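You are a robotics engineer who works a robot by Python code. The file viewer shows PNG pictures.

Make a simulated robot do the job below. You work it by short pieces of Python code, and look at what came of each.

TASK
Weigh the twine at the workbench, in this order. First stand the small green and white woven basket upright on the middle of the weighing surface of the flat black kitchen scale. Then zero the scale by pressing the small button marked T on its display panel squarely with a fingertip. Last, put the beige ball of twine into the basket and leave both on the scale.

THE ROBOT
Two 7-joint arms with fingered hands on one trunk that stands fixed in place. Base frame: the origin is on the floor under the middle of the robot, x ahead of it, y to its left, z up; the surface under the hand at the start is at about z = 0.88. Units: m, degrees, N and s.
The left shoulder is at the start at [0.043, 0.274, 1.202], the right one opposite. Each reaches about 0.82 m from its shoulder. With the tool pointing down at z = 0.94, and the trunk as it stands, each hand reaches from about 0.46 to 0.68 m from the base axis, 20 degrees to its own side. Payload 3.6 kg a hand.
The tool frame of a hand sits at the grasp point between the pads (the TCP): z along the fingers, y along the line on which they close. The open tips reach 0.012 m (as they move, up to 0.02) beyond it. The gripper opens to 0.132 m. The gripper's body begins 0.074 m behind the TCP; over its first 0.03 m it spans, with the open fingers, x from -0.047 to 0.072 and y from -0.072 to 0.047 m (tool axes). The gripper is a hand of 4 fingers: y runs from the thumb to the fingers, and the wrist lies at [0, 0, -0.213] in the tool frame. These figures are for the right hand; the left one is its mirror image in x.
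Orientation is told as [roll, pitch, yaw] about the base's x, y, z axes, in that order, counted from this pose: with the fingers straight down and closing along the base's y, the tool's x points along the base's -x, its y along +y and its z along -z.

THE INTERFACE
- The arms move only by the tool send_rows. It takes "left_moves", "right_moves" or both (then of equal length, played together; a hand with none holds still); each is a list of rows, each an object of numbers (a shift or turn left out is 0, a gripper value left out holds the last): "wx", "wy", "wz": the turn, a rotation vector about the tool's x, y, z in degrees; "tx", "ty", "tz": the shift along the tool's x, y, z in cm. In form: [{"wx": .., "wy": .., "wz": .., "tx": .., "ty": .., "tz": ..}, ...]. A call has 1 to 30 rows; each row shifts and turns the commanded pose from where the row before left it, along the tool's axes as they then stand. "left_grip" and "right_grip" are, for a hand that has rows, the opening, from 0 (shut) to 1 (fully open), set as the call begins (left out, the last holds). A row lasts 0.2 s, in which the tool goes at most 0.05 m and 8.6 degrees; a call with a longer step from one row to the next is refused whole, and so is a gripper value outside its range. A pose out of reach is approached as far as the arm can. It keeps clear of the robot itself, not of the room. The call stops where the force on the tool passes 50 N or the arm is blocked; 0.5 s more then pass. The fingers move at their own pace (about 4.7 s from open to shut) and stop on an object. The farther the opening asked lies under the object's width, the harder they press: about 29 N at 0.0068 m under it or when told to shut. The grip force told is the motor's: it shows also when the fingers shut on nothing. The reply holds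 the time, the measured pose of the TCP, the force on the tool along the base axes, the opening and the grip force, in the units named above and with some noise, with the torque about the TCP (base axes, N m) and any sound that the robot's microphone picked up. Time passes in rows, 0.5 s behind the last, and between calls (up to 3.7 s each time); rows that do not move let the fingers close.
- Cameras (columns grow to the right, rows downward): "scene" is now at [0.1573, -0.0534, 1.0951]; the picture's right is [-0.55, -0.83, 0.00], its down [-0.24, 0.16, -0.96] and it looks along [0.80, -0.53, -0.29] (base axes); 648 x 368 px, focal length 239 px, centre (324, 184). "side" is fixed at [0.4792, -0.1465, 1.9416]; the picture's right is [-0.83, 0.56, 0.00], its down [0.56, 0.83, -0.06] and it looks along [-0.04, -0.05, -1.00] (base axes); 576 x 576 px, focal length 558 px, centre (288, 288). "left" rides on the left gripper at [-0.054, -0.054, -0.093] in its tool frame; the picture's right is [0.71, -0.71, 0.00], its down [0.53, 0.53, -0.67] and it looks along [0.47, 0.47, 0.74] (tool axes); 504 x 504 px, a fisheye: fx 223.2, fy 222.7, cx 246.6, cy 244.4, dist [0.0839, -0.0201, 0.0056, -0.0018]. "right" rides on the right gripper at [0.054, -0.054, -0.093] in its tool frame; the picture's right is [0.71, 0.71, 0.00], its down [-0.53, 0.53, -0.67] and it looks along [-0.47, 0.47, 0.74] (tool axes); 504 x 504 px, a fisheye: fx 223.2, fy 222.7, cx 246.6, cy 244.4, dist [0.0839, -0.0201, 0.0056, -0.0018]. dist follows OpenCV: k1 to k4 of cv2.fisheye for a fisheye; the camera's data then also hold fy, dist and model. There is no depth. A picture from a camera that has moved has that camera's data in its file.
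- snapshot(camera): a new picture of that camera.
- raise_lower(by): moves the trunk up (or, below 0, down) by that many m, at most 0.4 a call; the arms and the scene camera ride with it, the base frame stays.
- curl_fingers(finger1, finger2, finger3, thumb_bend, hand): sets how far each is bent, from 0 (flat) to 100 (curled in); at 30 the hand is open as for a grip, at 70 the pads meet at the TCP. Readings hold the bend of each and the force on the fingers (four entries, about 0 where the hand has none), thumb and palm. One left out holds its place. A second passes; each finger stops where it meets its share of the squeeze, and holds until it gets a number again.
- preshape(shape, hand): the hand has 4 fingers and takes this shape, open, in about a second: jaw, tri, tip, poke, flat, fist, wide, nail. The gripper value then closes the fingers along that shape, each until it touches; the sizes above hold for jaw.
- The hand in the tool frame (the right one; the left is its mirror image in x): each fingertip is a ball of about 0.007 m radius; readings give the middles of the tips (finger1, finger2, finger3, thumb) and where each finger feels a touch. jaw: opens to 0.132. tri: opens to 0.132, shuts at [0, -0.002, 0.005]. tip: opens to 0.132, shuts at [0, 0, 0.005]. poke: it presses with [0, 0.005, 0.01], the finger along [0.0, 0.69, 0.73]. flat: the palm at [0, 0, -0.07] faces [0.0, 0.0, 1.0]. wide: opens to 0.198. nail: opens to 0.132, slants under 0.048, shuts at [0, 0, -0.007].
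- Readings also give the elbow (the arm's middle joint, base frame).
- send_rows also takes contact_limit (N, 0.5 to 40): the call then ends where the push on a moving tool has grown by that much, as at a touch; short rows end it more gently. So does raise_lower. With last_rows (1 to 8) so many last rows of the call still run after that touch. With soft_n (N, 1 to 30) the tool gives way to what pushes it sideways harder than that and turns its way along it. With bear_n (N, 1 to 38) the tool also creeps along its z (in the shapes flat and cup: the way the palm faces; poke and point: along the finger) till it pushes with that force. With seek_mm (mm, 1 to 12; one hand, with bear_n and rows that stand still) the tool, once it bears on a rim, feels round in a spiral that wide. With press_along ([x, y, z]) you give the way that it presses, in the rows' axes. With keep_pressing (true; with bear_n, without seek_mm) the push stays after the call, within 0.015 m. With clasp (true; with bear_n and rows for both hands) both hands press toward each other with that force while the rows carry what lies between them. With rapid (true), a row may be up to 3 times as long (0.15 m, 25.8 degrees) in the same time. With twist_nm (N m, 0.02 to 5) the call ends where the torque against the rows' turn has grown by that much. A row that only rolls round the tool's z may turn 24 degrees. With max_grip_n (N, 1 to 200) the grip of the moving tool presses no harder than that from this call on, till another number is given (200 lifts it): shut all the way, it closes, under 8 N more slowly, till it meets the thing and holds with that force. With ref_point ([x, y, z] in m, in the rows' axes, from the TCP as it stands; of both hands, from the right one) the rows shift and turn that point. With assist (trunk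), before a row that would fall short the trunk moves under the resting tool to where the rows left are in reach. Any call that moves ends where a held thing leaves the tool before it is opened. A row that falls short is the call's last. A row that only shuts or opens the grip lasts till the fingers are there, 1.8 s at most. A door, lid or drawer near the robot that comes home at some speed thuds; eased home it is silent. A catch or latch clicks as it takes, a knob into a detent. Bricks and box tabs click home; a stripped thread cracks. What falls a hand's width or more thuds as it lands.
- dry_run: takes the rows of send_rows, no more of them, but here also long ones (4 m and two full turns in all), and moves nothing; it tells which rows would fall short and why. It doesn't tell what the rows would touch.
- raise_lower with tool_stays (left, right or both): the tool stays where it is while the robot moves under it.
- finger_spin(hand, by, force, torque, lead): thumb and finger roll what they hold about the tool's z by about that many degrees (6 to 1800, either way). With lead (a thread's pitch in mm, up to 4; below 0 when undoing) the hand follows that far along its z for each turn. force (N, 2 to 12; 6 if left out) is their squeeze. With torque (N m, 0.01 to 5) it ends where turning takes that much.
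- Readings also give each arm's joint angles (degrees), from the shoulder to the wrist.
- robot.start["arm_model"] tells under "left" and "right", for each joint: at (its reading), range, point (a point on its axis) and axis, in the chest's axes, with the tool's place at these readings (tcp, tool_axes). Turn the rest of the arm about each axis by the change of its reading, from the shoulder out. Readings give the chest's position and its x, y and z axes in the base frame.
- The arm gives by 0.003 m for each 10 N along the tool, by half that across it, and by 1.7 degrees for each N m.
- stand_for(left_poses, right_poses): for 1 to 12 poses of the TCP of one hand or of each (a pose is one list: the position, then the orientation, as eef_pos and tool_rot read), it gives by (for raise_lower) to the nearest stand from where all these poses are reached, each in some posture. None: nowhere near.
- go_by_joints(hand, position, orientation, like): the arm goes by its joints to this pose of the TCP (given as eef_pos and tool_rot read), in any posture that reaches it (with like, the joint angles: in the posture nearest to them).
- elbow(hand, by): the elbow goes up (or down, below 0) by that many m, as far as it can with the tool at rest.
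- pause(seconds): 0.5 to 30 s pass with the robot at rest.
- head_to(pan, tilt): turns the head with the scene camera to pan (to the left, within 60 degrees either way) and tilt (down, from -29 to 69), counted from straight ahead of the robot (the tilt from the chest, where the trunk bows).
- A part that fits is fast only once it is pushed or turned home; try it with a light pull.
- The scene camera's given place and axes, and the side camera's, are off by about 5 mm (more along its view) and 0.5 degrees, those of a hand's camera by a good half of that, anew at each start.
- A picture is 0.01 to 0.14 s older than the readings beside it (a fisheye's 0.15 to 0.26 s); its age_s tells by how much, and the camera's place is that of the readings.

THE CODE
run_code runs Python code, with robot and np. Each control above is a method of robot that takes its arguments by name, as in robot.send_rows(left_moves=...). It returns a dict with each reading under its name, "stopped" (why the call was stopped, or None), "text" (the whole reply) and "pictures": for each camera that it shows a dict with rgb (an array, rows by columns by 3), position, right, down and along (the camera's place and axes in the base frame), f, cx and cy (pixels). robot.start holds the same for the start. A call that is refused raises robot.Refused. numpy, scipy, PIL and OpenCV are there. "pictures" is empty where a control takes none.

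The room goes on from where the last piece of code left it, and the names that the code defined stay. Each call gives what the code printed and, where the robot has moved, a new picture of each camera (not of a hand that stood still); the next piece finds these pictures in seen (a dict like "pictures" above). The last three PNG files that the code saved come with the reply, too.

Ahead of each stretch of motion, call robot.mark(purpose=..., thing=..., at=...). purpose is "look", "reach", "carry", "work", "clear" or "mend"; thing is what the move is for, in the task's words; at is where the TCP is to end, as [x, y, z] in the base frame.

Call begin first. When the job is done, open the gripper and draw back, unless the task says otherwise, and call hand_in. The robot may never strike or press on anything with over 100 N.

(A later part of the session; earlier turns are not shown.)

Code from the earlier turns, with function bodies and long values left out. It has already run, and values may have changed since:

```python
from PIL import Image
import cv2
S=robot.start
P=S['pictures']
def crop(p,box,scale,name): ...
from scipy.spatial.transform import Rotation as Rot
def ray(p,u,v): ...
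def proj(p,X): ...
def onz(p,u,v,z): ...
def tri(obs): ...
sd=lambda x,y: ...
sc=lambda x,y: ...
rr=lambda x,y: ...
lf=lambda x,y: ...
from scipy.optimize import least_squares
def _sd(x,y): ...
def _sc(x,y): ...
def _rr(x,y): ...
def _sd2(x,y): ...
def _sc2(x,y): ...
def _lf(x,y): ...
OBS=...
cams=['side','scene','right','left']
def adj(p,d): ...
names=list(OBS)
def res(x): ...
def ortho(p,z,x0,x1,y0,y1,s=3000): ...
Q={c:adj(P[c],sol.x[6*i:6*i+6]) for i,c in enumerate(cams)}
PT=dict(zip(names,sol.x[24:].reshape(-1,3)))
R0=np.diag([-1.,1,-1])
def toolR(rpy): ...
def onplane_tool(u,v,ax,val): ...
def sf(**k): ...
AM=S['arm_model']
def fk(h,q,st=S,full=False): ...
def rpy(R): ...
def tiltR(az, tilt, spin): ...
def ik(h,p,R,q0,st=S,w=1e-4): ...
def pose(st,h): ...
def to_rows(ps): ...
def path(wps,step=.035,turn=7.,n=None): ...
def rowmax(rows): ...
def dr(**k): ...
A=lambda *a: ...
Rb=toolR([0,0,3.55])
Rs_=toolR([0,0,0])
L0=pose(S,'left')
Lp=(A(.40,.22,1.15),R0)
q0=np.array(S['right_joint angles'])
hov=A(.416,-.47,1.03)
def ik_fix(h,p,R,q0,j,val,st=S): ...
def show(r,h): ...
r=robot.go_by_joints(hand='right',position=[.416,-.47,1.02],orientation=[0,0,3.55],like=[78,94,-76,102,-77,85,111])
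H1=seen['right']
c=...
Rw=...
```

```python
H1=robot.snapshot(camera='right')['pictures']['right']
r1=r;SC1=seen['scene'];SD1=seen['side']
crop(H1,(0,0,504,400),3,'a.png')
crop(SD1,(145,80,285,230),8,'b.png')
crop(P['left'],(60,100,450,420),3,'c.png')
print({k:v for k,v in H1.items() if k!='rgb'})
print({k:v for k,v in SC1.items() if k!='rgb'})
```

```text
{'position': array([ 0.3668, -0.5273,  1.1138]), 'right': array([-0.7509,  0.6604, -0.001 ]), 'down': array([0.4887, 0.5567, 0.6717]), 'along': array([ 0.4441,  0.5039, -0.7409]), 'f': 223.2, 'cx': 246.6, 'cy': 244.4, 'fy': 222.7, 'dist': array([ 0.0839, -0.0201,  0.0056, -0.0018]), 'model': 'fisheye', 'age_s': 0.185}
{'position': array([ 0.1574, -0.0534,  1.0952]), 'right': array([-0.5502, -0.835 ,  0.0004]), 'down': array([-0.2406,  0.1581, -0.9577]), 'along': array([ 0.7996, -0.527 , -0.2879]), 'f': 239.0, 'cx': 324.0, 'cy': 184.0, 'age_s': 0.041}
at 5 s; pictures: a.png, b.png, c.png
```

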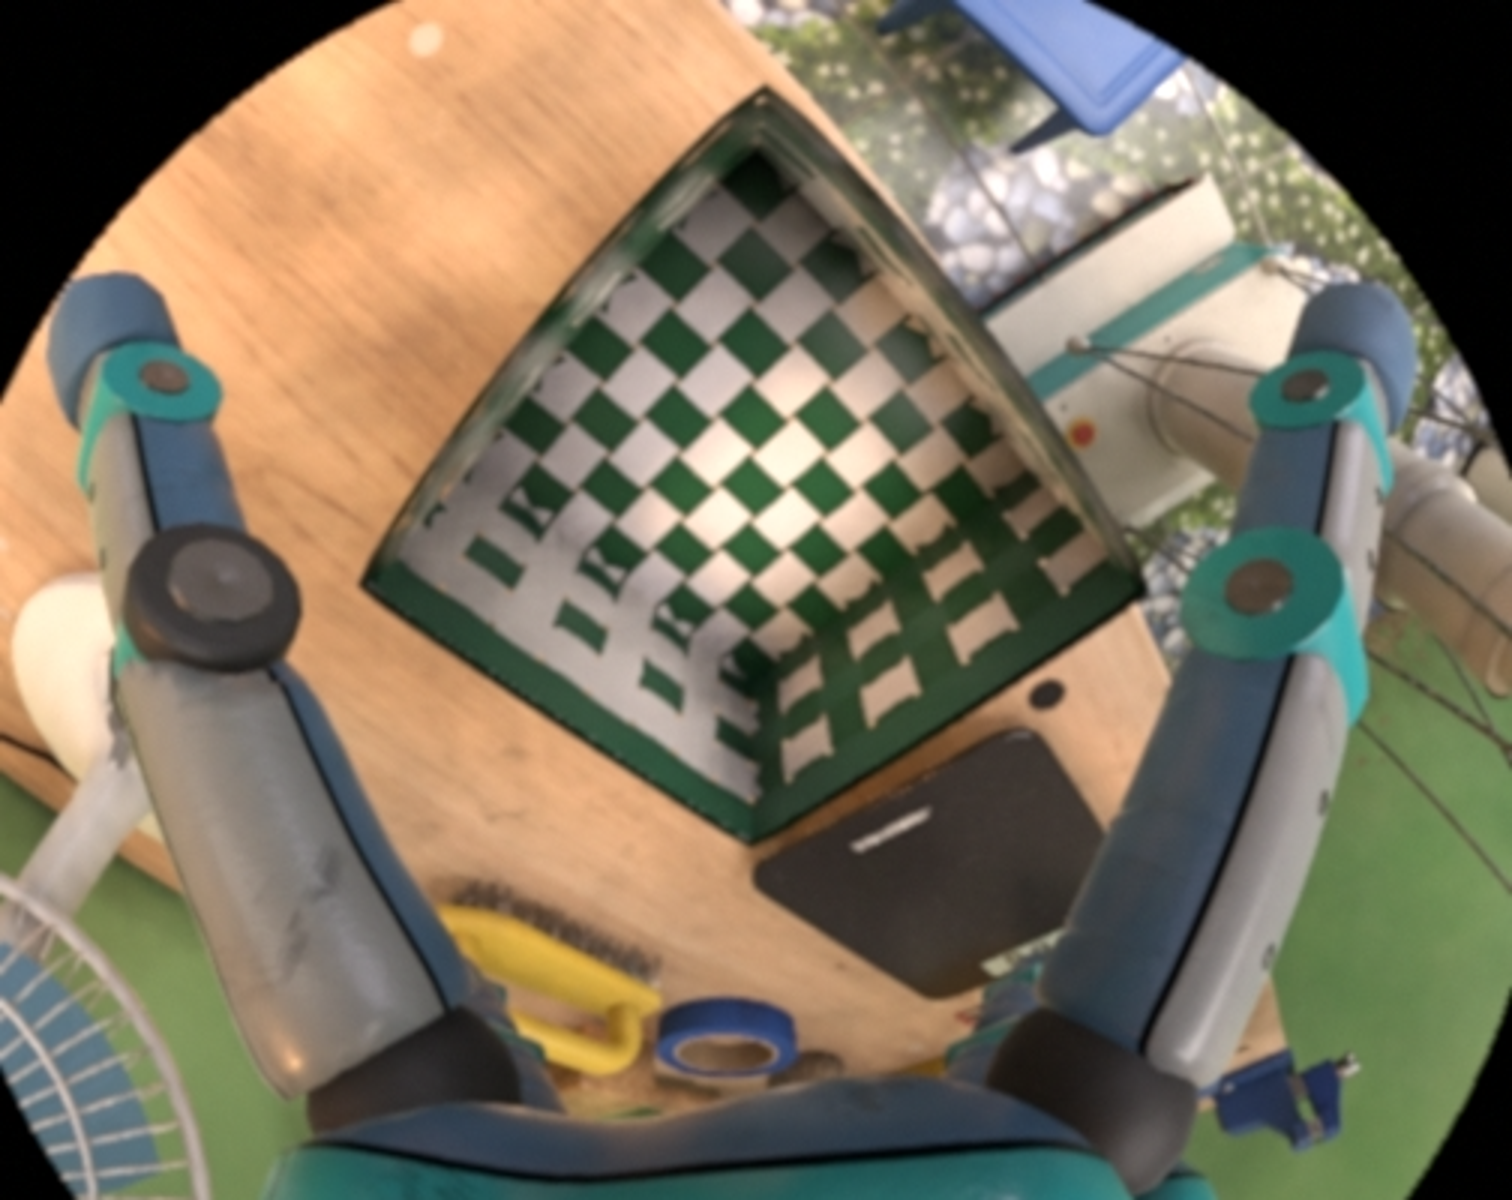

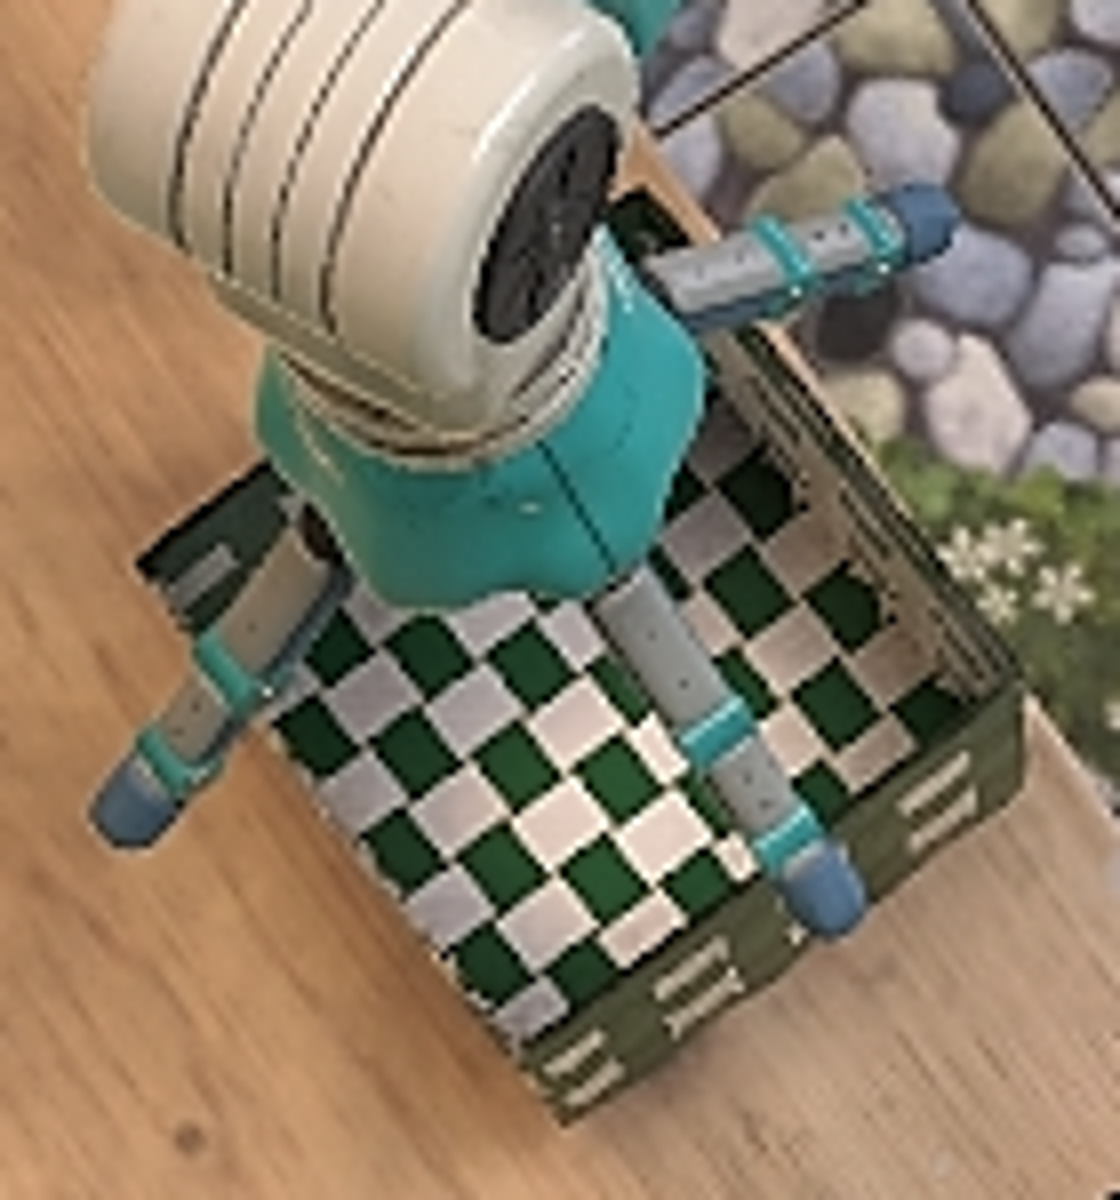

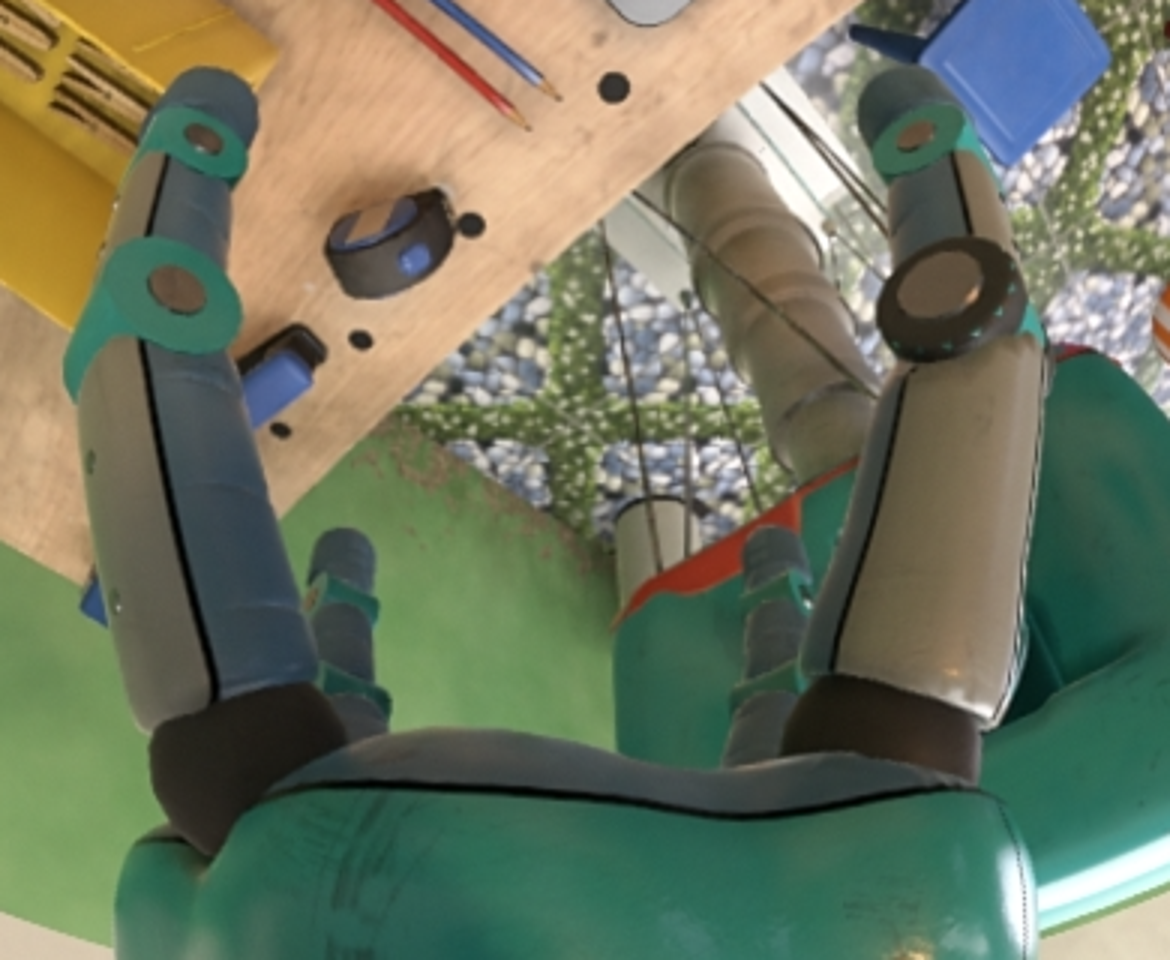

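```python
V={'side':('side',P['side']),'scene':('scene',P['scene']),'right':('right',P['right']),'left':('left',P['left']),'H1':('right',H1)}
h1=lambda x,y:('H1',x/3-.5,y/3-.5)
OBS['b1'].append(h1(1147,596));OBS['b2'].append(h1(750,846));OBS['b3'].append(h1(360,583));OBS['b4']+=[h1(765,84),('side',145+642/8-.5,80+184/8-.5)]
OBS['hole1'].append(h1(1046,694))
OBS['spot']=[_sd(178,17),_rr(99,22),h1(426,39)]
OBS['logo']=[_sd(425,700),_sc(573,311),_rr(549,628),h1(891,831)]
def tipobs(st,h,i,c,u,v): 
    p,R=pose(st,h);t=np.array(st[h+'_fingertips'][i]);rad=np.r_[t[:2]/np.linalg.norm(t[:2]),0]
    return (p+R@t,R@rad,R[:,2],c,u,v)
TO=[tipobs(r1,'right',0,'side',145+925/8-.5,80+222/8-.5),tipobs(r1,'right',1,'side',145+828/8-.5,80+900/8-.5),tipobs(r1,'right',2,'side',145+128/8-.5,80+812/8-.5),
tipobs(r1,'right',0,'scene',365+785/6-.5,70+523/6-.5),tipobs(r1,'right',1,'scene',365+198/6-.5,70+511/6-.5),tipobs(r1,'right',2,'scene',365+135/6-.5,70+443/6-.5),tipobs(r1,'right',3,'scene',365+565/6-.5,70+440/6-.5),
tipobs(S,'right',0,'scene',570.2,33.6),tipobs(S,'right',1,'scene',465.2,39.5),tipobs(S,'right',2,'scene',442.4,57.6),tipobs(S,'right',3,'scene',518.1,54),
tipobs(S,'right',0,'side',195+885/8-.5,20+345/8-.5),tipobs(S,'right',1,'side',195+770/8-.5,20+912/8-.5),tipobs(S,'right',2,'side',195+180/8-.5,20+805/8-.5),
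tipobs(S,'left',0,'scene',134,44),tipobs(S,'left',3,'scene',226.5,38.5)]
def adjc(p,d):
    C=np.array([p['right'],p['down'],p['along']]).T
    return adj(p,np.r_[C@d[:3],C@d[3:]])
def BA():
    global names,Q,PT,D
    names=list(OBS);vs=list(V);nv=len(vs)
    X0=np.array([tri([(V[c][1],u,v) for c,u,v in OBS[n]])[0] for n in names])
    sg={'side':[.004,.004,.008,.006,.006,.006],'scene':[.004,.004,.008,.006,.006,.006],'right':[.002,.002,.005,.004,.004,.004],'left':[.002,.002,.005,.004,.004,.004]}
    def un(x):
        D={c:x[6*i:6*i+6] for i,c in enumerate(cams)};e=x[26:26+6*nv].reshape(-1,6)
        return D,{v:adjc(V[v][1],D[V[v][0]]+e[i]) for i,v in enumerate(vs)},e,x[26+6*nv:].reshape(-1,3)
    def res(x):
        D,Q,e,X=un(x);r=[]
        for n,Xn in zip(names,X):
            for c,u,v in OBS[n]: r+=list((proj(Q[c],Xn)-[u,v])/0.5)
        for Xt,rad,z,c,u,v in TO: r+=list((proj(Q[c],Xt+rad*x[24]+z*x[25])-[u,v])/.8)
        for c in cams: r+=list(D[c]/sg[c])
        r+=list((e/[.0006,.0006,.0006,.0015,.0015,.0015]).ravel())+[x[24]/.003,x[25]/.002]
        z=X[:4,2]; r+=list((z-z.mean())/.0003); z=X[5:9,2]; r+=list((z-z.mean())/.0003)
        return np.array(r)
    s=least_squares(res,np.r_[np.zeros(26+6*nv),X0.ravel()],loss='soft_l1',x_scale=.003)
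    D,Q,e,X=un(s.x);PT=dict(zip(names,X))
    print(s.x[:24].reshape(4,6),s.x[24:26],np.sqrt(np.mean(s.fun**2)))
    for n in names: print(n,PT[n],[(c,np.round(proj(Q[c],PT[n])-[u,v],1).tolist()) for c,u,v in OBS[n] if np.abs(proj(Q[c],PT[n])-[u,v]).max()>.9])
BA()
print(np.mean([PT[k] for k in('b1','b2','b3','b4')],0))
```

```text
[[-0.0054 -0.0044  0.0005  0.0016  0.004  -0.003 ]
 [ 0.0045 -0.0067 -0.0022 -0.0008 -0.0017  0.0007]
 [ 0.0006 -0.0015  0.0071 -0.0005 -0.0027 -0.0053]
 [ 0.001   0.0031  0.0014 -0.0019  0.001   0.003 ]] [0.0008 0.0006] 0.7245189017924151
hole1 [ 0.3839 -0.2993  0.8796] []
hole2 [ 0.3843 -0.1791  0.8795] []
hole3 [ 0.3844 -0.0588  0.8794] []
hole0 [ 0.3837 -0.6577  0.8796] []
T [ 0.4243 -0.1131  0.9007] []
d1 [ 0.5095 -0.1257  0.8985] []
d2 [ 0.4488 -0.1252  0.8985] []
d3 [ 0.4485 -0.1011  0.8985] []
d4 [ 0.5098 -0.1011  0.8986] []
b1 [ 0.3417 -0.4015  0.9697] [('scene', [-0.0, -1.2]), ('right', [0.5, 1.7])]
b2 [ 0.4806 -0.3924  0.9688] [('right', [-0.4, 1.4])]
b3 [ 0.4898 -0.5326  0.9684] []
b4 [ 0.3494 -0.5413  0.9689] [('right', [-1.1, -0.9])]
bb1 [ 0.3434 -0.4032  0.8804] [('side', [0.2, -1.2])]
bb2 [ 0.4806 -0.3946  0.8818] []
tw [ 0.7246 -0.0297  0.9519] []
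pen_red [ 0.5748 -0.0065  0.8772] [('left', [0.1, -1.4])]
bin_top [0.7673 0.0473 1.0043] []
spot [ 0.394  -0.6356  0.8804] []
logo [ 0.4795 -0.2889  0.8989] []
[ 0.4154 -0.4669  0.969 ]
at 5 s; pictures: none, as the robot has not moved
```

```python
cur={'right':pose(r,'right'),'left':pose(r,'left')}
def go(h,wps,grip=None,step=.035,turn=7.,n=None,hold=0,**k):
    global r
    rows=to_rows(path([cur[h]]+wps,step,turn,n))+[{}]*hold
    a={h+'_moves':rows}
    if grip is not None: a[h+'_grip']=grip
    r=robot.send_rows(**a,**k)
    cur[h]=pose(r,h) if r['stopped'] else wps[-1]
    return r
robot.mark(purpose='reach',thing='green and white woven basket',at=[.4154,-.467,.956])
go('right',[(A(.4154,-.467,.956),Rb)],grip=.84,step=.02)
show(r,'right')
if not r['stopped']:
    r=robot.send_rows(right_moves=[{}],right_grip=0,max_grip_n=8)
    show(r,'right')
```

```text
t 6.2 stopped None
  right_eef_pos [0.4146, -0.4701, 0.9555]
  right_tool_rot [0.0, 0.0, 3.4]
  right_ft_force [-0.2, 0.0, 0.5]
  right_moment [0.01, -0.03, 0.02]
  right_gripper_width 0.1824
  right_grip_force 4.4
  right_shape wide
  right_bend [11.0, 11.0, 11.0, 8.0]
  right_finger forces [0.1, 0.2, 0.2, 0.0, 0.1, 0.1]
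  right_fingertips [[0.0907, -0.0003, -0.0041], [0.0001, 0.0897, -0.0031], [-0.0905, -0.0003, -0.0043], [0.0001, -0.0904, -0.0055]]
  right_joint angles [68.4, 91.3, -76.1, 103.8, -82.5, 75.5, 113.6]
  right_elbow [0.1499, -0.5697, 1.2378]
  right joints allow a turn about the tool's z of [60.0, -280.0]
  chest position [0.0048, 0.0009, 1.1747]
t 8.7 stopped None
  right_eef_pos [0.4136, -0.4682, 0.9548]
  right_tool_rot [0.0, 0.0, 3.4]
  right_ft_force [0.1, 0.4, 1.4]
  right_mean force [-0.04, 0.1, 0.59]
  right_moment [0.01, 0.03, 0.02]
  right_gripper_width 0.1463
  right_grip_force 8.2
  right_shape wide
  right_bend [24.0, 24.0, 24.0, 15.0]
  right_finger forces [8.0, 7.9, 8.0, 0.0, 6.6, 0.0]
  right_fingertips [[0.0789, 0.0006, 0.001], [0.0001, 0.0793, 0.0016], [-0.0792, 0.0003, 0.0004], [-0.0004, -0.0777, 0.002]]
  right_touch [[0.072, -0.0008, -0.0118], [-0.0004, 0.0716, -0.0115], [-0.0723, -0.0005, -0.0106], [-0.0001, -0.072, -0.0113]]
  right_joint angles [68.4, 91.4, -76.0, 103.8, -82.4, 75.6, 113.6]
  right_elbow [0.1501, -0.5696, 1.2424]
  right joints allow a turn about the tool's z of [60.0, -280.0]
  chest position [0.0046, 0.0012, 1.1748]
at 9 s; pictures: scene, right, side
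```

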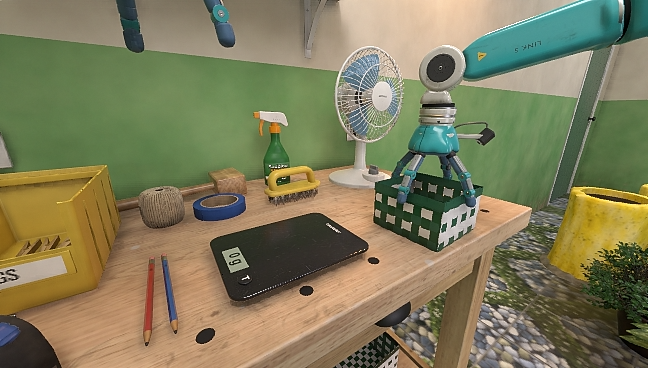

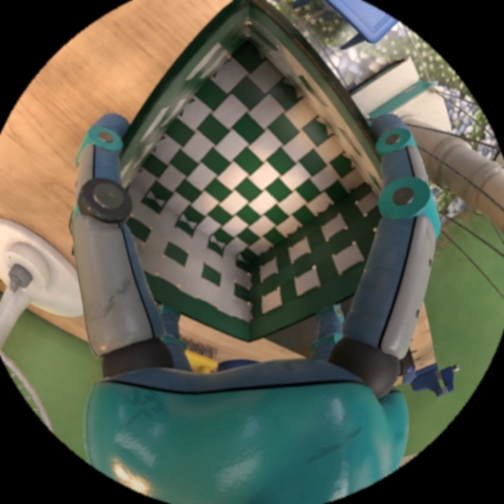

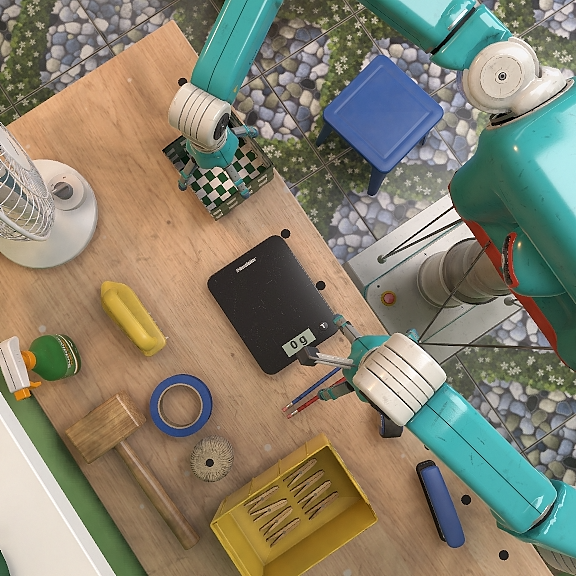

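```python
cur['right']=(A(.4145,-.468,.955),toolR([0,0,3.4]))
robot.mark(purpose='carry',thing='green and white woven basket',at=[.4795,-.221,.973])
go('right',[(A(.4155,-.464,.992),toolR([0,0,3.4])),(A(.43,-.41,1.015),toolR([0,0,2.5])),(A(.468,-.265,1.015),toolR([0,0,.5])),(A(.479,-.223,.998),Rs_),(A(.4795,-.221,.983),Rs_)],step=.025,hold=2)
show(r,'right')
```

```text
t 12.5 stopped None
  right_eef_pos [0.4816, -0.2227, 0.9846]
  right_tool_rot [0.0, 0.3, 0.1]
  right_ft_force [-0.1, -0.5, -0.6]
  right_mean force [-0.04, -0.28, -0.7]
  right_moment [0.0, 0.01, 0.0]
  right_gripper_width 0.1479
  right_grip_force 8.1
  right_shape wide
  right_bend [25.0, 25.0, 25.0, 22.0]
  right_finger forces [9.2, 8.1, 9.2, 0.1, 5.8, 0.0]
  right_fingertips [[0.0775, 0.0001, 0.0], [0.0001, 0.0793, 0.0016], [-0.0789, 0.0006, 0.0011], [-0.0004, -0.0777, 0.002]]
  right_touch [[0.0716, -0.0001, -0.0101], [0.0006, 0.0724, -0.0109], [-0.0714, -0.0003, -0.0109], [-0.0001, -0.0718, -0.0122]]
  right_joint angles [83.6, 56.0, -75.4, 97.0, -85.2, 86.1, 147.8]
  right_elbow [0.305, -0.4492, 1.2189]
  right joints allow a turn about the tool's z of [20.0, -320.0]
  chest position [0.005, 0.0009, 1.1746]
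at 12 s; pictures: scene, right, side
```

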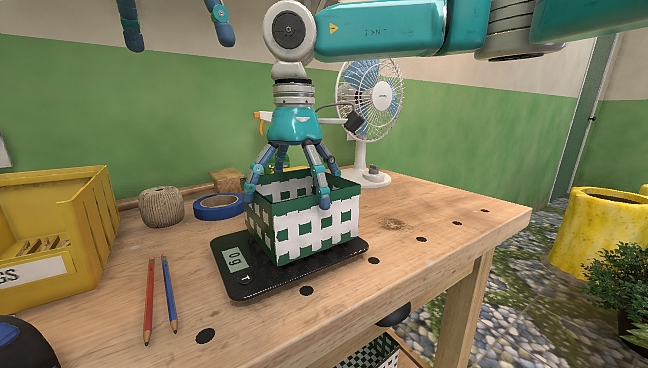

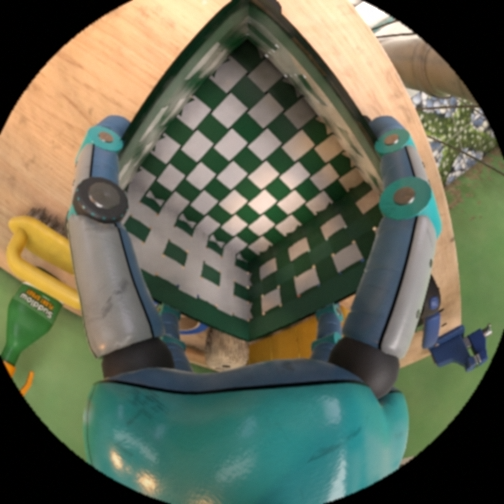

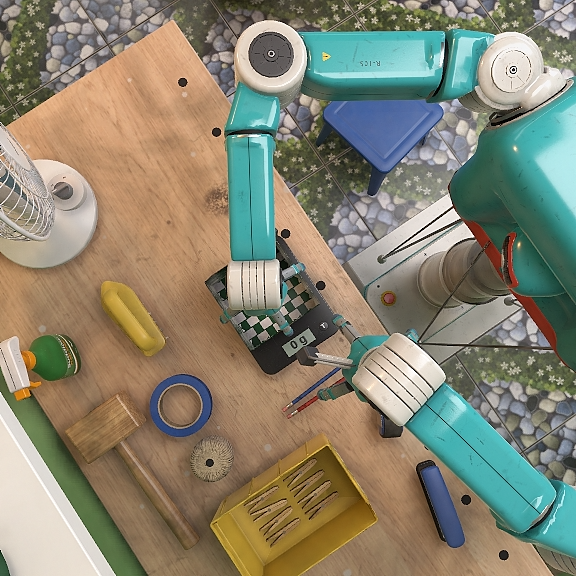

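```python
def cam(c,p=None): return adjc(p if p is not None else seen[c],D[c])
def overlay(p,pts,box,scale,name):
    im=np.array(Image.fromarray(p['rgb']).crop(box).resize(((box[2]-box[0])*scale,(box[3]-box[1])*scale),Image.BICUBIC))
    for X in pts:
        u=(proj(p,X)-box[:2]+.5)*scale;cv2.circle(im,(int(u[0]),int(u[1])),3,(255,0,0),-1)
    Image.fromarray(im).save(name)
s=robot.snapshot(camera='scene');print(s['right_eef_pos'],s['right_tool_rot'])
c=A(.4795,-.221,0)
pts=[c+A(a*.07,b*.07,z) for a in(-1,1) for b in(-1,1) for z in(.908,.997)]
overlay(cam('scene',s['pictures']['scene']),pts,(200,150,380,310),6,'a.png')
overlay(cam('side'),pts,(195,225,350,385),6,'b.png')
Image.fromarray(ortho(Q['side'],.8985,.36,.62,-.35,-.05)).save('c.png')
```

```text
Traceback (most recent call last):
  File "code17", line 8, in <module>
    s=robot.snapshot(camera='scene');print(s['right_eef_pos'],s['right_tool_rot'])
                                           ~^^^^^^^^^^^^^^^^^
KeyError: 'right_eef_pos'
at 12 s; pictures: none, as the robot has not moved
```

```python
c=A(.4795,-.221,0)
pts=[c+A(a*.07,b*.07,z) for a in(-1,1) for b in(-1,1) for z in(.908,.997)]
overlay(cam('scene',s['pictures']['scene']),pts,(200,150,380,310),6,'a.png')
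overlay(cam('side'),pts,(195,225,350,385),6,'b.png')
Image.fromarray(ortho(Q['side'],.8985,.36,.62,-.35,-.05)).save('c.png')
```

```text
at 12 s; pictures: a.png, b.png, c.png
```

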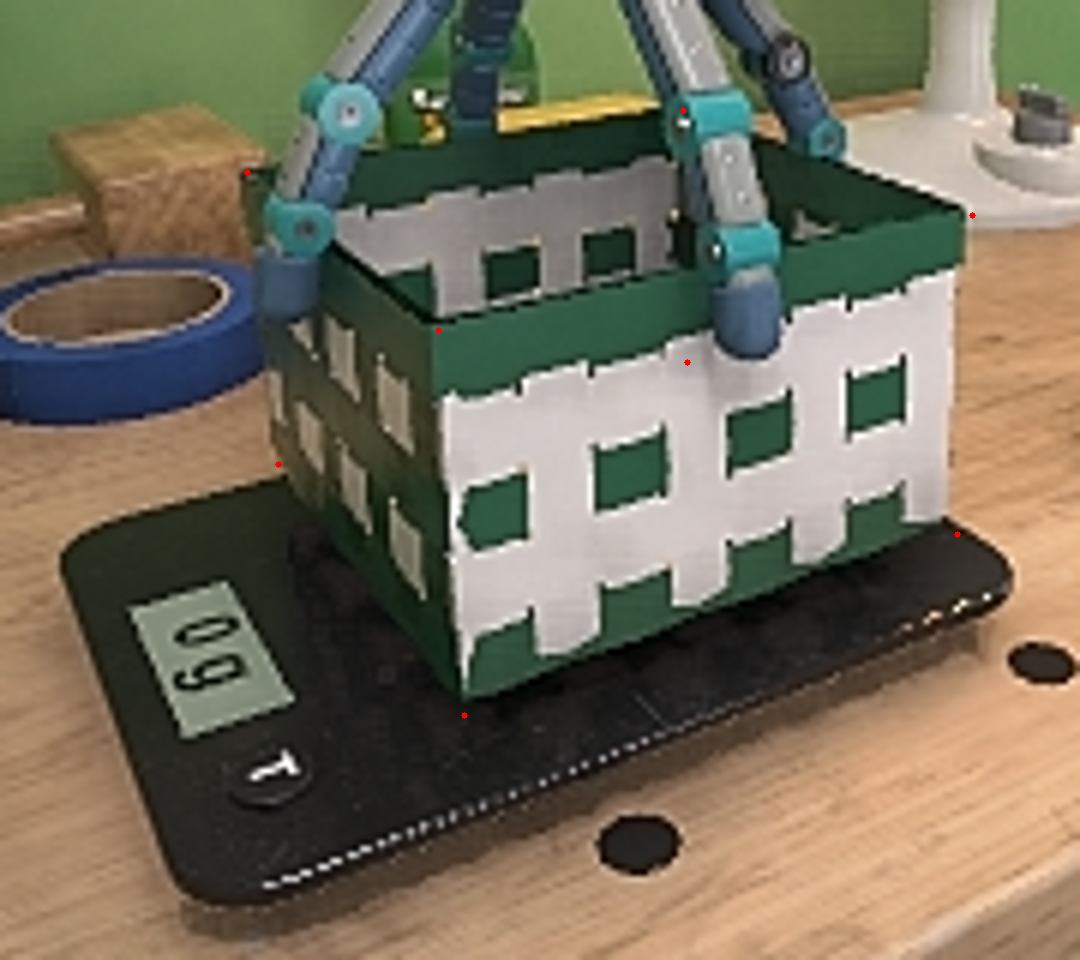

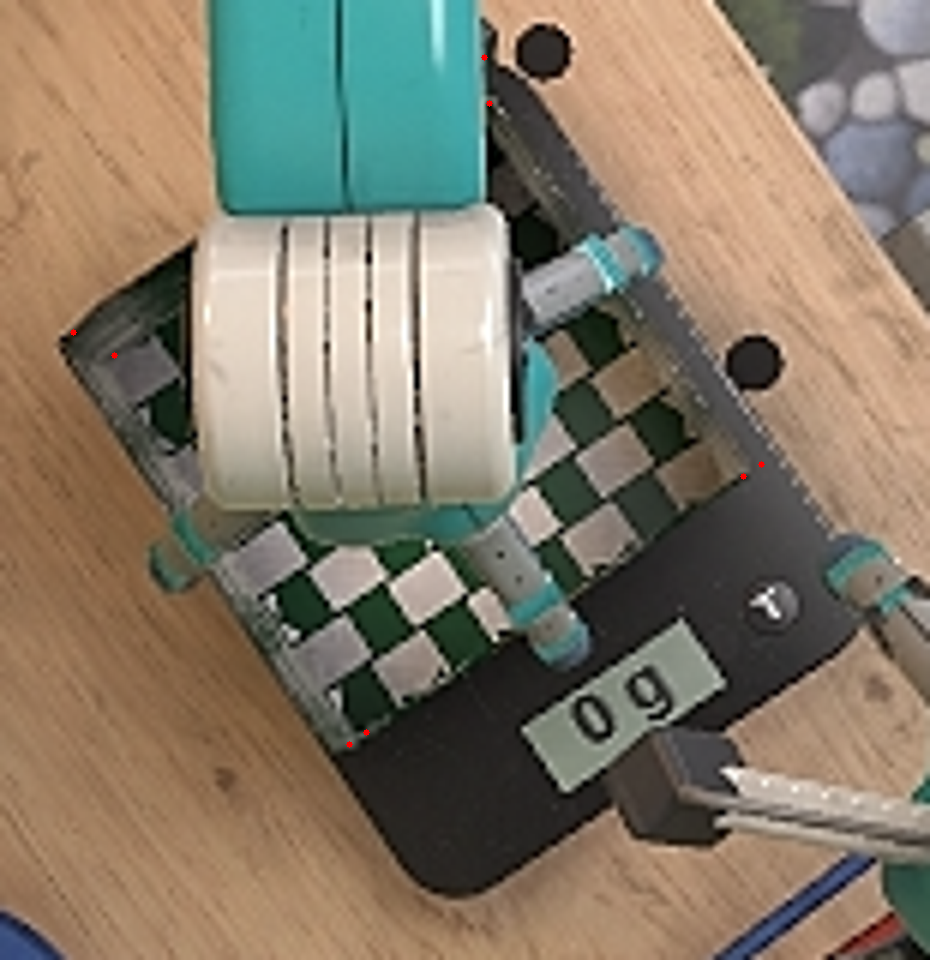

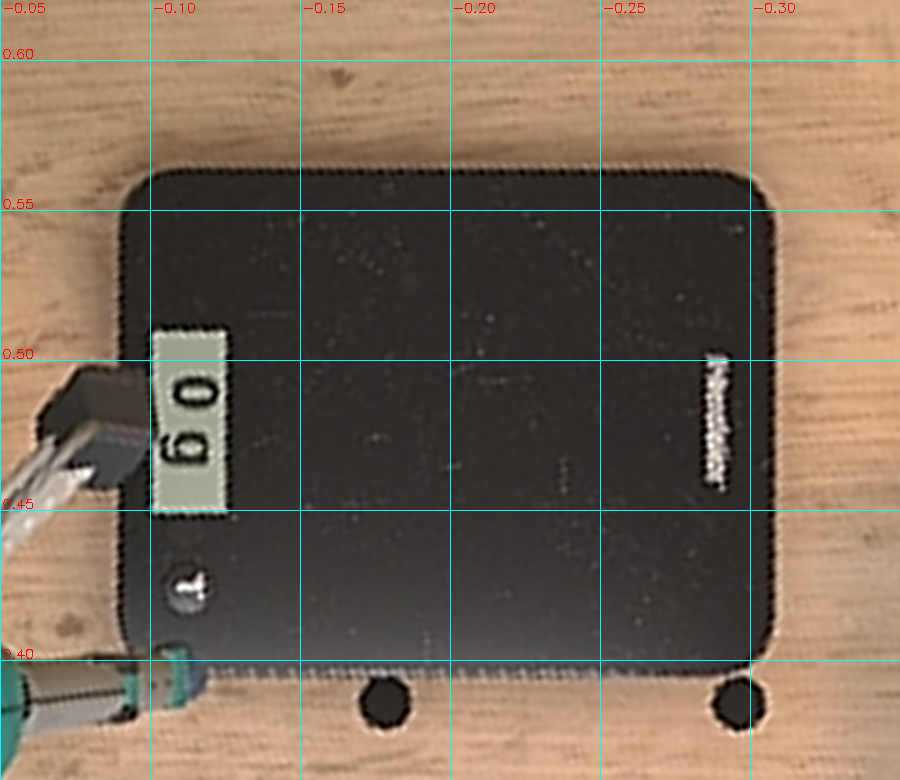

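```python
robot.mark(purpose='carry',thing='green and white woven basket',at=[.4795,-.220,.973])
go('right',[(A(.478,-.2195,.9705),Rs_)],n=6,contact_limit=2.5)
show(r,'right')
```

```text
t 14.2 stopped stopped in row 6 (right hand): the force on the tool changed by as much as was asked; the commanded pose now lies on the row's line, as far along as the tool got
  right_eef_pos [0.479, -0.2193, 0.9743]
  right_tool_rot [0.1, 0.3, 0.0]
  right_ft_force [0.7, -0.1, 1.1]
  right_moment [0.09, -0.06, 0.03]
  right_gripper_width 0.1472
  right_grip_force 8.0
  right_shape wide
  right_bend [24.0, 25.0, 25.0, 21.0]
  right_finger forces [8.6, 8.2, 8.8, 0.1, 5.7, 0.0]
  right_fingertips [[0.0787, 0.0001, 0.0006], [0.0001, 0.0793, 0.0016], [-0.0789, -0.0004, 0.001], [-0.0007, -0.0777, 0.0011]]
  right_touch [[0.0725, -0.0002, -0.0104], [-0.0006, 0.0719, -0.0115], [-0.0719, 0.0, -0.0118], [-0.0009, -0.0725, -0.0097]]
  right_joint angles [82.6, 55.8, -75.7, 97.8, -86.2, 85.0, 148.5]
  right_elbow [0.3033, -0.4499, 1.2104]
  right joints allow a turn about the tool's z of [20.0, -320.0]
  chest position [0.0048, 0.001, 1.1746]
at 14 s; pictures: scene, right, side
```

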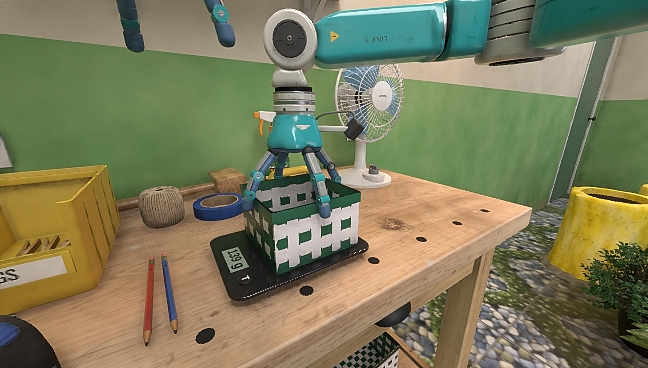

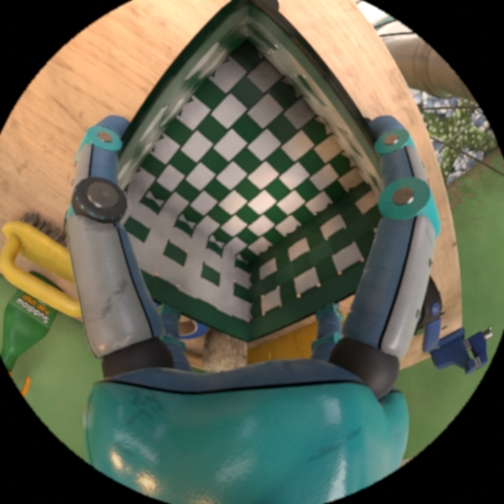

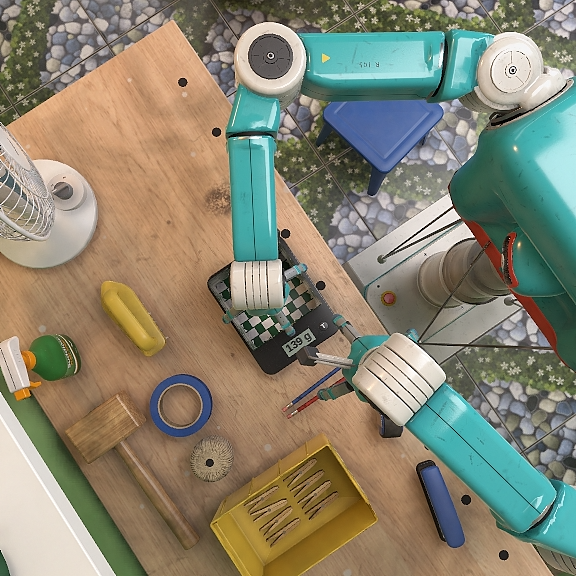

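```python
robot.mark(purpose='clear',thing='green and white woven basket',at=[.51,-.26,1.07])
r=robot.send_rows(right_moves=[{}],right_grip=.87)
print(r['right_gripper_width'],r['right_finger forces'],r['right_fingertips'])
if max(r['right_finger forces'])<.8:
    go('right',[(A(.479,-.2195,1.015),Rs_),(A(.51,-.26,1.07),tiltR(10,12,25))],step=.03)
    show(r,'right')
    robot.mark(purpose='reach',thing='button marked T on the scale',at=[.424,-.113,.911])
    r=robot.preshape(shape='poke',hand='left')
    show(r,'left')
```

```text
0.1728 [0.1, 0.0, 0.1, 0.1, 0.0, 0.0] [[0.0926, -0.0012, -0.0067], [-0.0003, 0.093, -0.0075], [-0.092, -0.0004, -0.0085], [0.0005, -0.0923, -0.0086]]
t 18.0 stopped None
  right_eef_pos [0.5071, -0.2609, 1.0716]
  right_tool_rot [-5.4, -10.7, 35.4]
  right_ft_force [0.6, -0.2, -0.2]
  right_moment [0.0, -0.01, 0.01]
  right_gripper_width 0.1734
  right_grip_force 0.0
  right_shape wide
  right_bend [10.0, 10.0, 9.0, 6.0]
  right_finger forces [0.1, 0.0, 0.0, 0.1, 0.1, 0.0]
  right_fingertips [[0.0926, -0.0012, -0.0067], [-0.0003, 0.093, -0.0075], [-0.0933, -0.0001, -0.0074], [0.0005, -0.0923, -0.0086]]
  right_joint angles [87.2, 65.9, -68.7, 100.9, -87.2, 86.4, 109.4]
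  right_elbow [0.2713, -0.4831, 1.2519]
  right joints allow a turn about the tool's z of [60.0, -280.0]
  chest position [0.0049, 0.001, 1.1746]
t 19.6 stopped None
  left_eef_pos [0.4162, -0.0465, 1.1733]
  left_tool_rot [0.0, 0.1, 0.0]
  left_ft_force [-0.8, 0.0, 0.2]
  left_moment [0.02, -0.02, 0.0]
  left_gripper_width 0.0
  left_grip_force 0.1
  left_shape poke
  left_bend [77.0, 77.0, 77.0, 93.0]
  left_finger forces [0.1, 0.0, 0.0, 0.1, 0.1, 0.1]
  left_fingertips [[-0.0174, -0.0001, -0.0261], [-0.0002, 0.0178, -0.0247], [0.018, -0.0009, -0.0262], [-0.0006, 0.0021, 0.0038]]
  left_joint angles [113.4, 19.5, -67.6, 69.7, -70.7, 101.6, -12.5]
  left_elbow [0.331, 0.2204, 1.3207]
  chest position [0.0049, 0.0009, 1.1746]
at 20 s; pictures: scene, right, left, side
```

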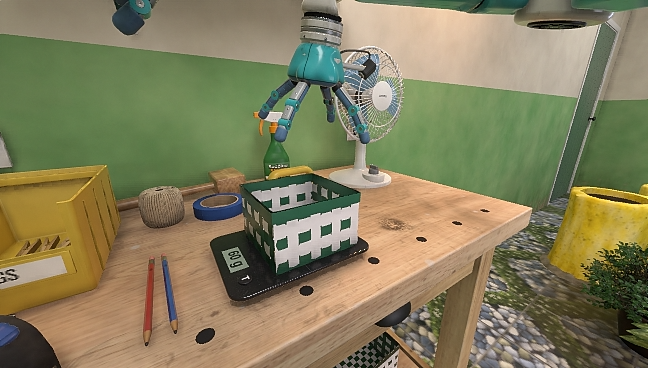

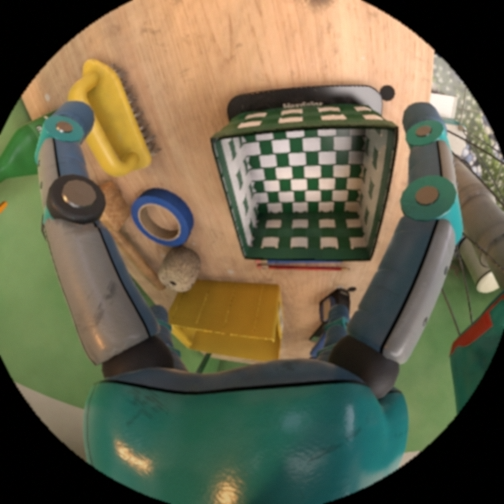

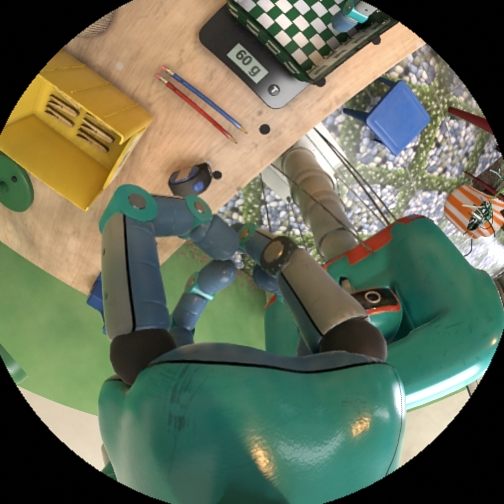

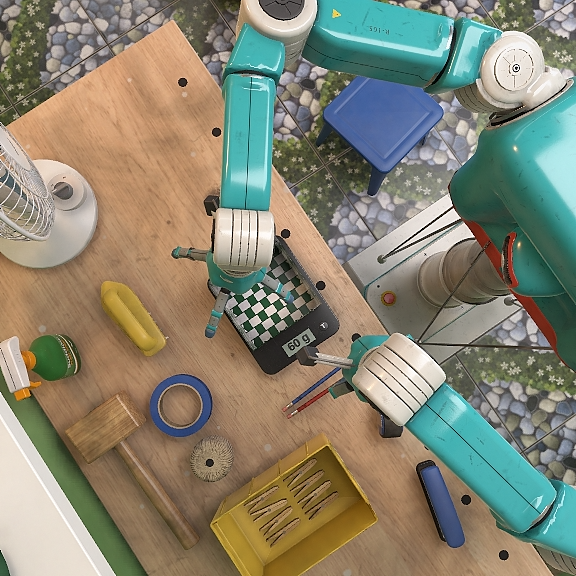

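```python
L1=cam('left');pL,RL=pose(r,'left')
def opt(p,st,h,u,v,ax,val):
    pp,RR=pose(st,h);o,d=ray(p,u,v);o=RR.T@(o-pp);d=RR.T@d
    return o+d*(val-o[ax])/d[ax]
print('PIP',opt(L1,r,'left',137,203,1,-.011),'DIP',opt(L1,r,'left',198,208,1,-.009))
print('thumb PIP',opt(L1,r,'left',275,252,0,-.012),'DIP',opt(L1,r,'left',246,234,0,-.009))
crop(seen['left'],(90,160,400,400),4,'a.png')
crop(seen['right'],(130,170,380,380),4,'b.png')
H2=seen['right'];r2=r
print(onz(L1,273.5,89.5,.9007))
for t in(20,25,30,35,43):
    R=toolR([-t,0,0])
    tip=R@A(0,.001,.004)
    print(t,'finger',R@A(0,.69,.73),'wrist',R@A(0,0,-.213)-tip,[ (R@A(*x)-tip).round(3).tolist() for x in[(0,.058,-.046),(0,.037,-.029),(0,.018,-.025),(0,-.044,-.085)]])
```

```text
PIP [-0.0526 -0.011  -0.044 ] DIP [-0.0335 -0.009  -0.0242]
thumb PIP [-0.012  -0.0257 -0.0445] DIP [-0.009  -0.0099 -0.0194]
[ 0.4244 -0.1131  0.9007]
20 finger [ 0.      0.3987 -0.922 ] wrist [0.     0.0733 0.2043] [[0.0, 0.071, 0.027], [0.0, 0.045, 0.019], [0.0, 0.026, 0.021], [0.0, -0.012, 0.099]]
25 finger [ 0.      0.3168 -0.9532] wrist [0.     0.0908 0.1971] [[0.0, 0.073, 0.021], [0.0, 0.047, 0.015], [0.0, 0.028, 0.019], [0.0, -0.003, 0.1]]
30 finger [ 0.      0.2326 -0.9772] wrist [0.     0.1076 0.1884] [[0.0, 0.074, 0.015], [0.0, 0.048, 0.011], [0.0, 0.029, 0.017], [0.0, 0.006, 0.1]]
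35 finger [ 0.      0.1465 -0.9937] wrist [0.     0.1236 0.1783] [[0.0, 0.075, 0.008], [0.0, 0.048, 0.006], [0.0, 0.031, 0.014], [0.0, 0.014, 0.099]]
43 finger [ 0.      0.0068 -1.0045] wrist [0.     0.1473 0.1594] [[0.0, 0.076, -0.002], [0.0, 0.049, -0.0], [0.0, 0.032, 0.01], [0.0, 0.028, 0.096]]
at 20 s; pictures: a.png, b.png
```

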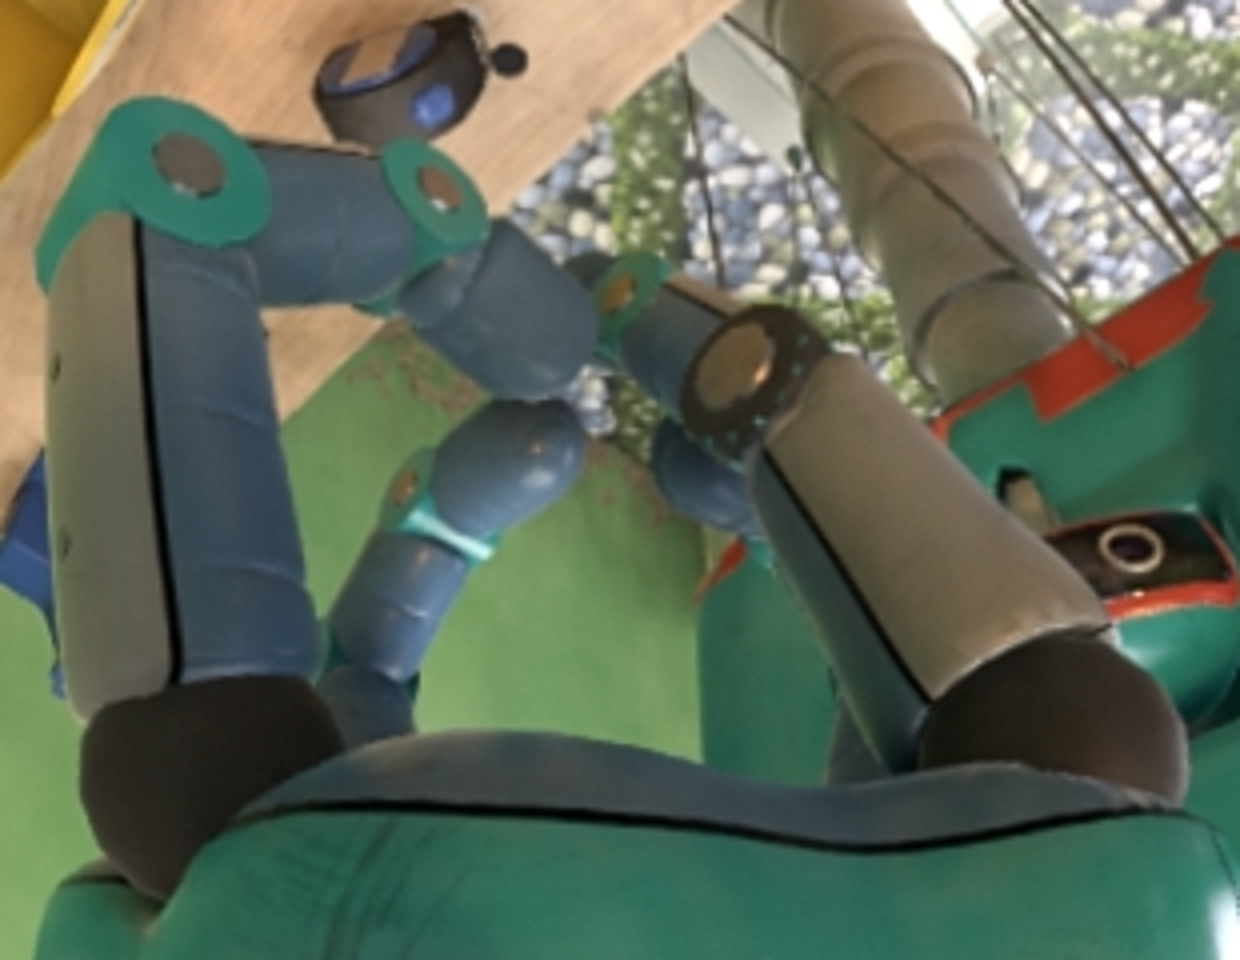

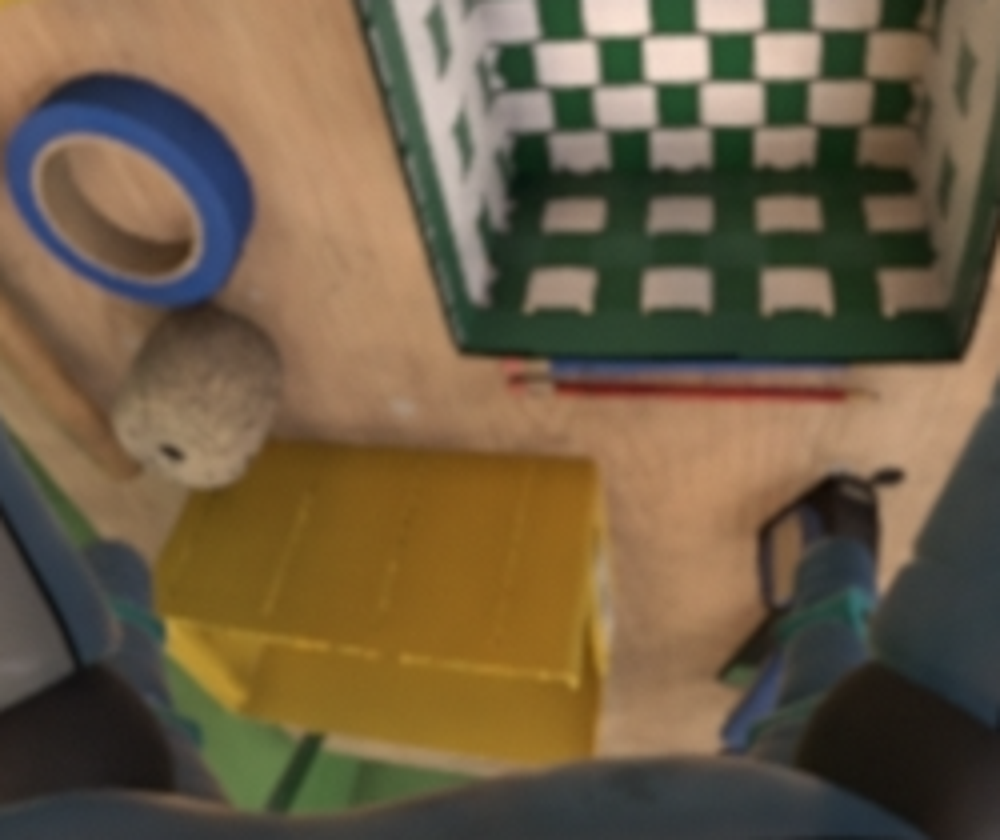

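```python
Rk=toolR([-30,0,0]);tipT=A(0,.001,.0045);Tb=A(.4243,-.1131,.9007)
pk=lambda hgt:Tb+A(0,0,.007+hgt)-Rk@tipT
cur['left']=(A(.416,-.0465,1.1733),R0)
wp=[(pk(.06)+A(0,.002,0),Rk),(pk(.012),Rk)]
t=dr(left_moves=to_rows(path([cur['left']]+wp,.03)));print(t)
if t.startswith('every'):
    robot.mark(purpose='reach',thing='button marked T on the scale',at=pk(.012).tolist())
    go('left',wp,step=.03,hold=1)
    show(r,'left')
    p,R=pose(r,'left');tp=p+R@r['left_fingertips'][3];print(tp)
    overlay(cam('scene'),[Tb,tp,Tb+A(0,0,.019)],(190,215,300,310),9,'a.png')
    overlay(cam('left'),[Tb,tp,Tb+A(0,0,.019)],(180,170,320,310),7,'b.png')
    overlay(cam('side'),[Tb,tp,Tb+A(0,0,.019)],(280,285,380,375),9,'c.png')
```

```text
every row is in reach
left fingertips at the last pose, as now bent (base frame): [[0.441, -0.099, 0.948], [0.424, -0.085, 0.939], [0.406, -0.099, 0.948], [0.424, -0.112, 0.921]]
t 23.0 stopped None
  left_eef_pos [0.4244, -0.1126, 0.9264]
  left_tool_rot [-29.9, 0.1, -0.2]
  left_ft_force [0.0, -0.3, 0.1]
  left_moment [0.01, -0.01, 0.01]
  left_gripper_width 0.0
  left_grip_force 0.2
  left_shape poke
  left_bend [77.0, 77.0, 77.0, 91.0]
  left_finger forces [0.0, 0.0, 0.1, 0.0, 0.0, 0.0]
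  left_fingertips [[-0.019, -0.0005, -0.0278], [-0.0005, 0.0194, -0.0269], [0.0192, -0.0001, -0.0271], [0.0001, 0.0002, 0.0049]]
  left_joint angles [80.4, 19.0, -75.4, 85.5, -94.3, 56.6, -10.4]
  left_elbow [0.3549, 0.2747, 1.1374]
  left joints allow a turn about the tool's z of [160.0, -180.0]
  chest position [0.0049, 0.0009, 1.1746]
[ 0.4243 -0.1149  0.9221]
at 23 s; pictures: scene, left, side, a.png, b.png, c.png
```

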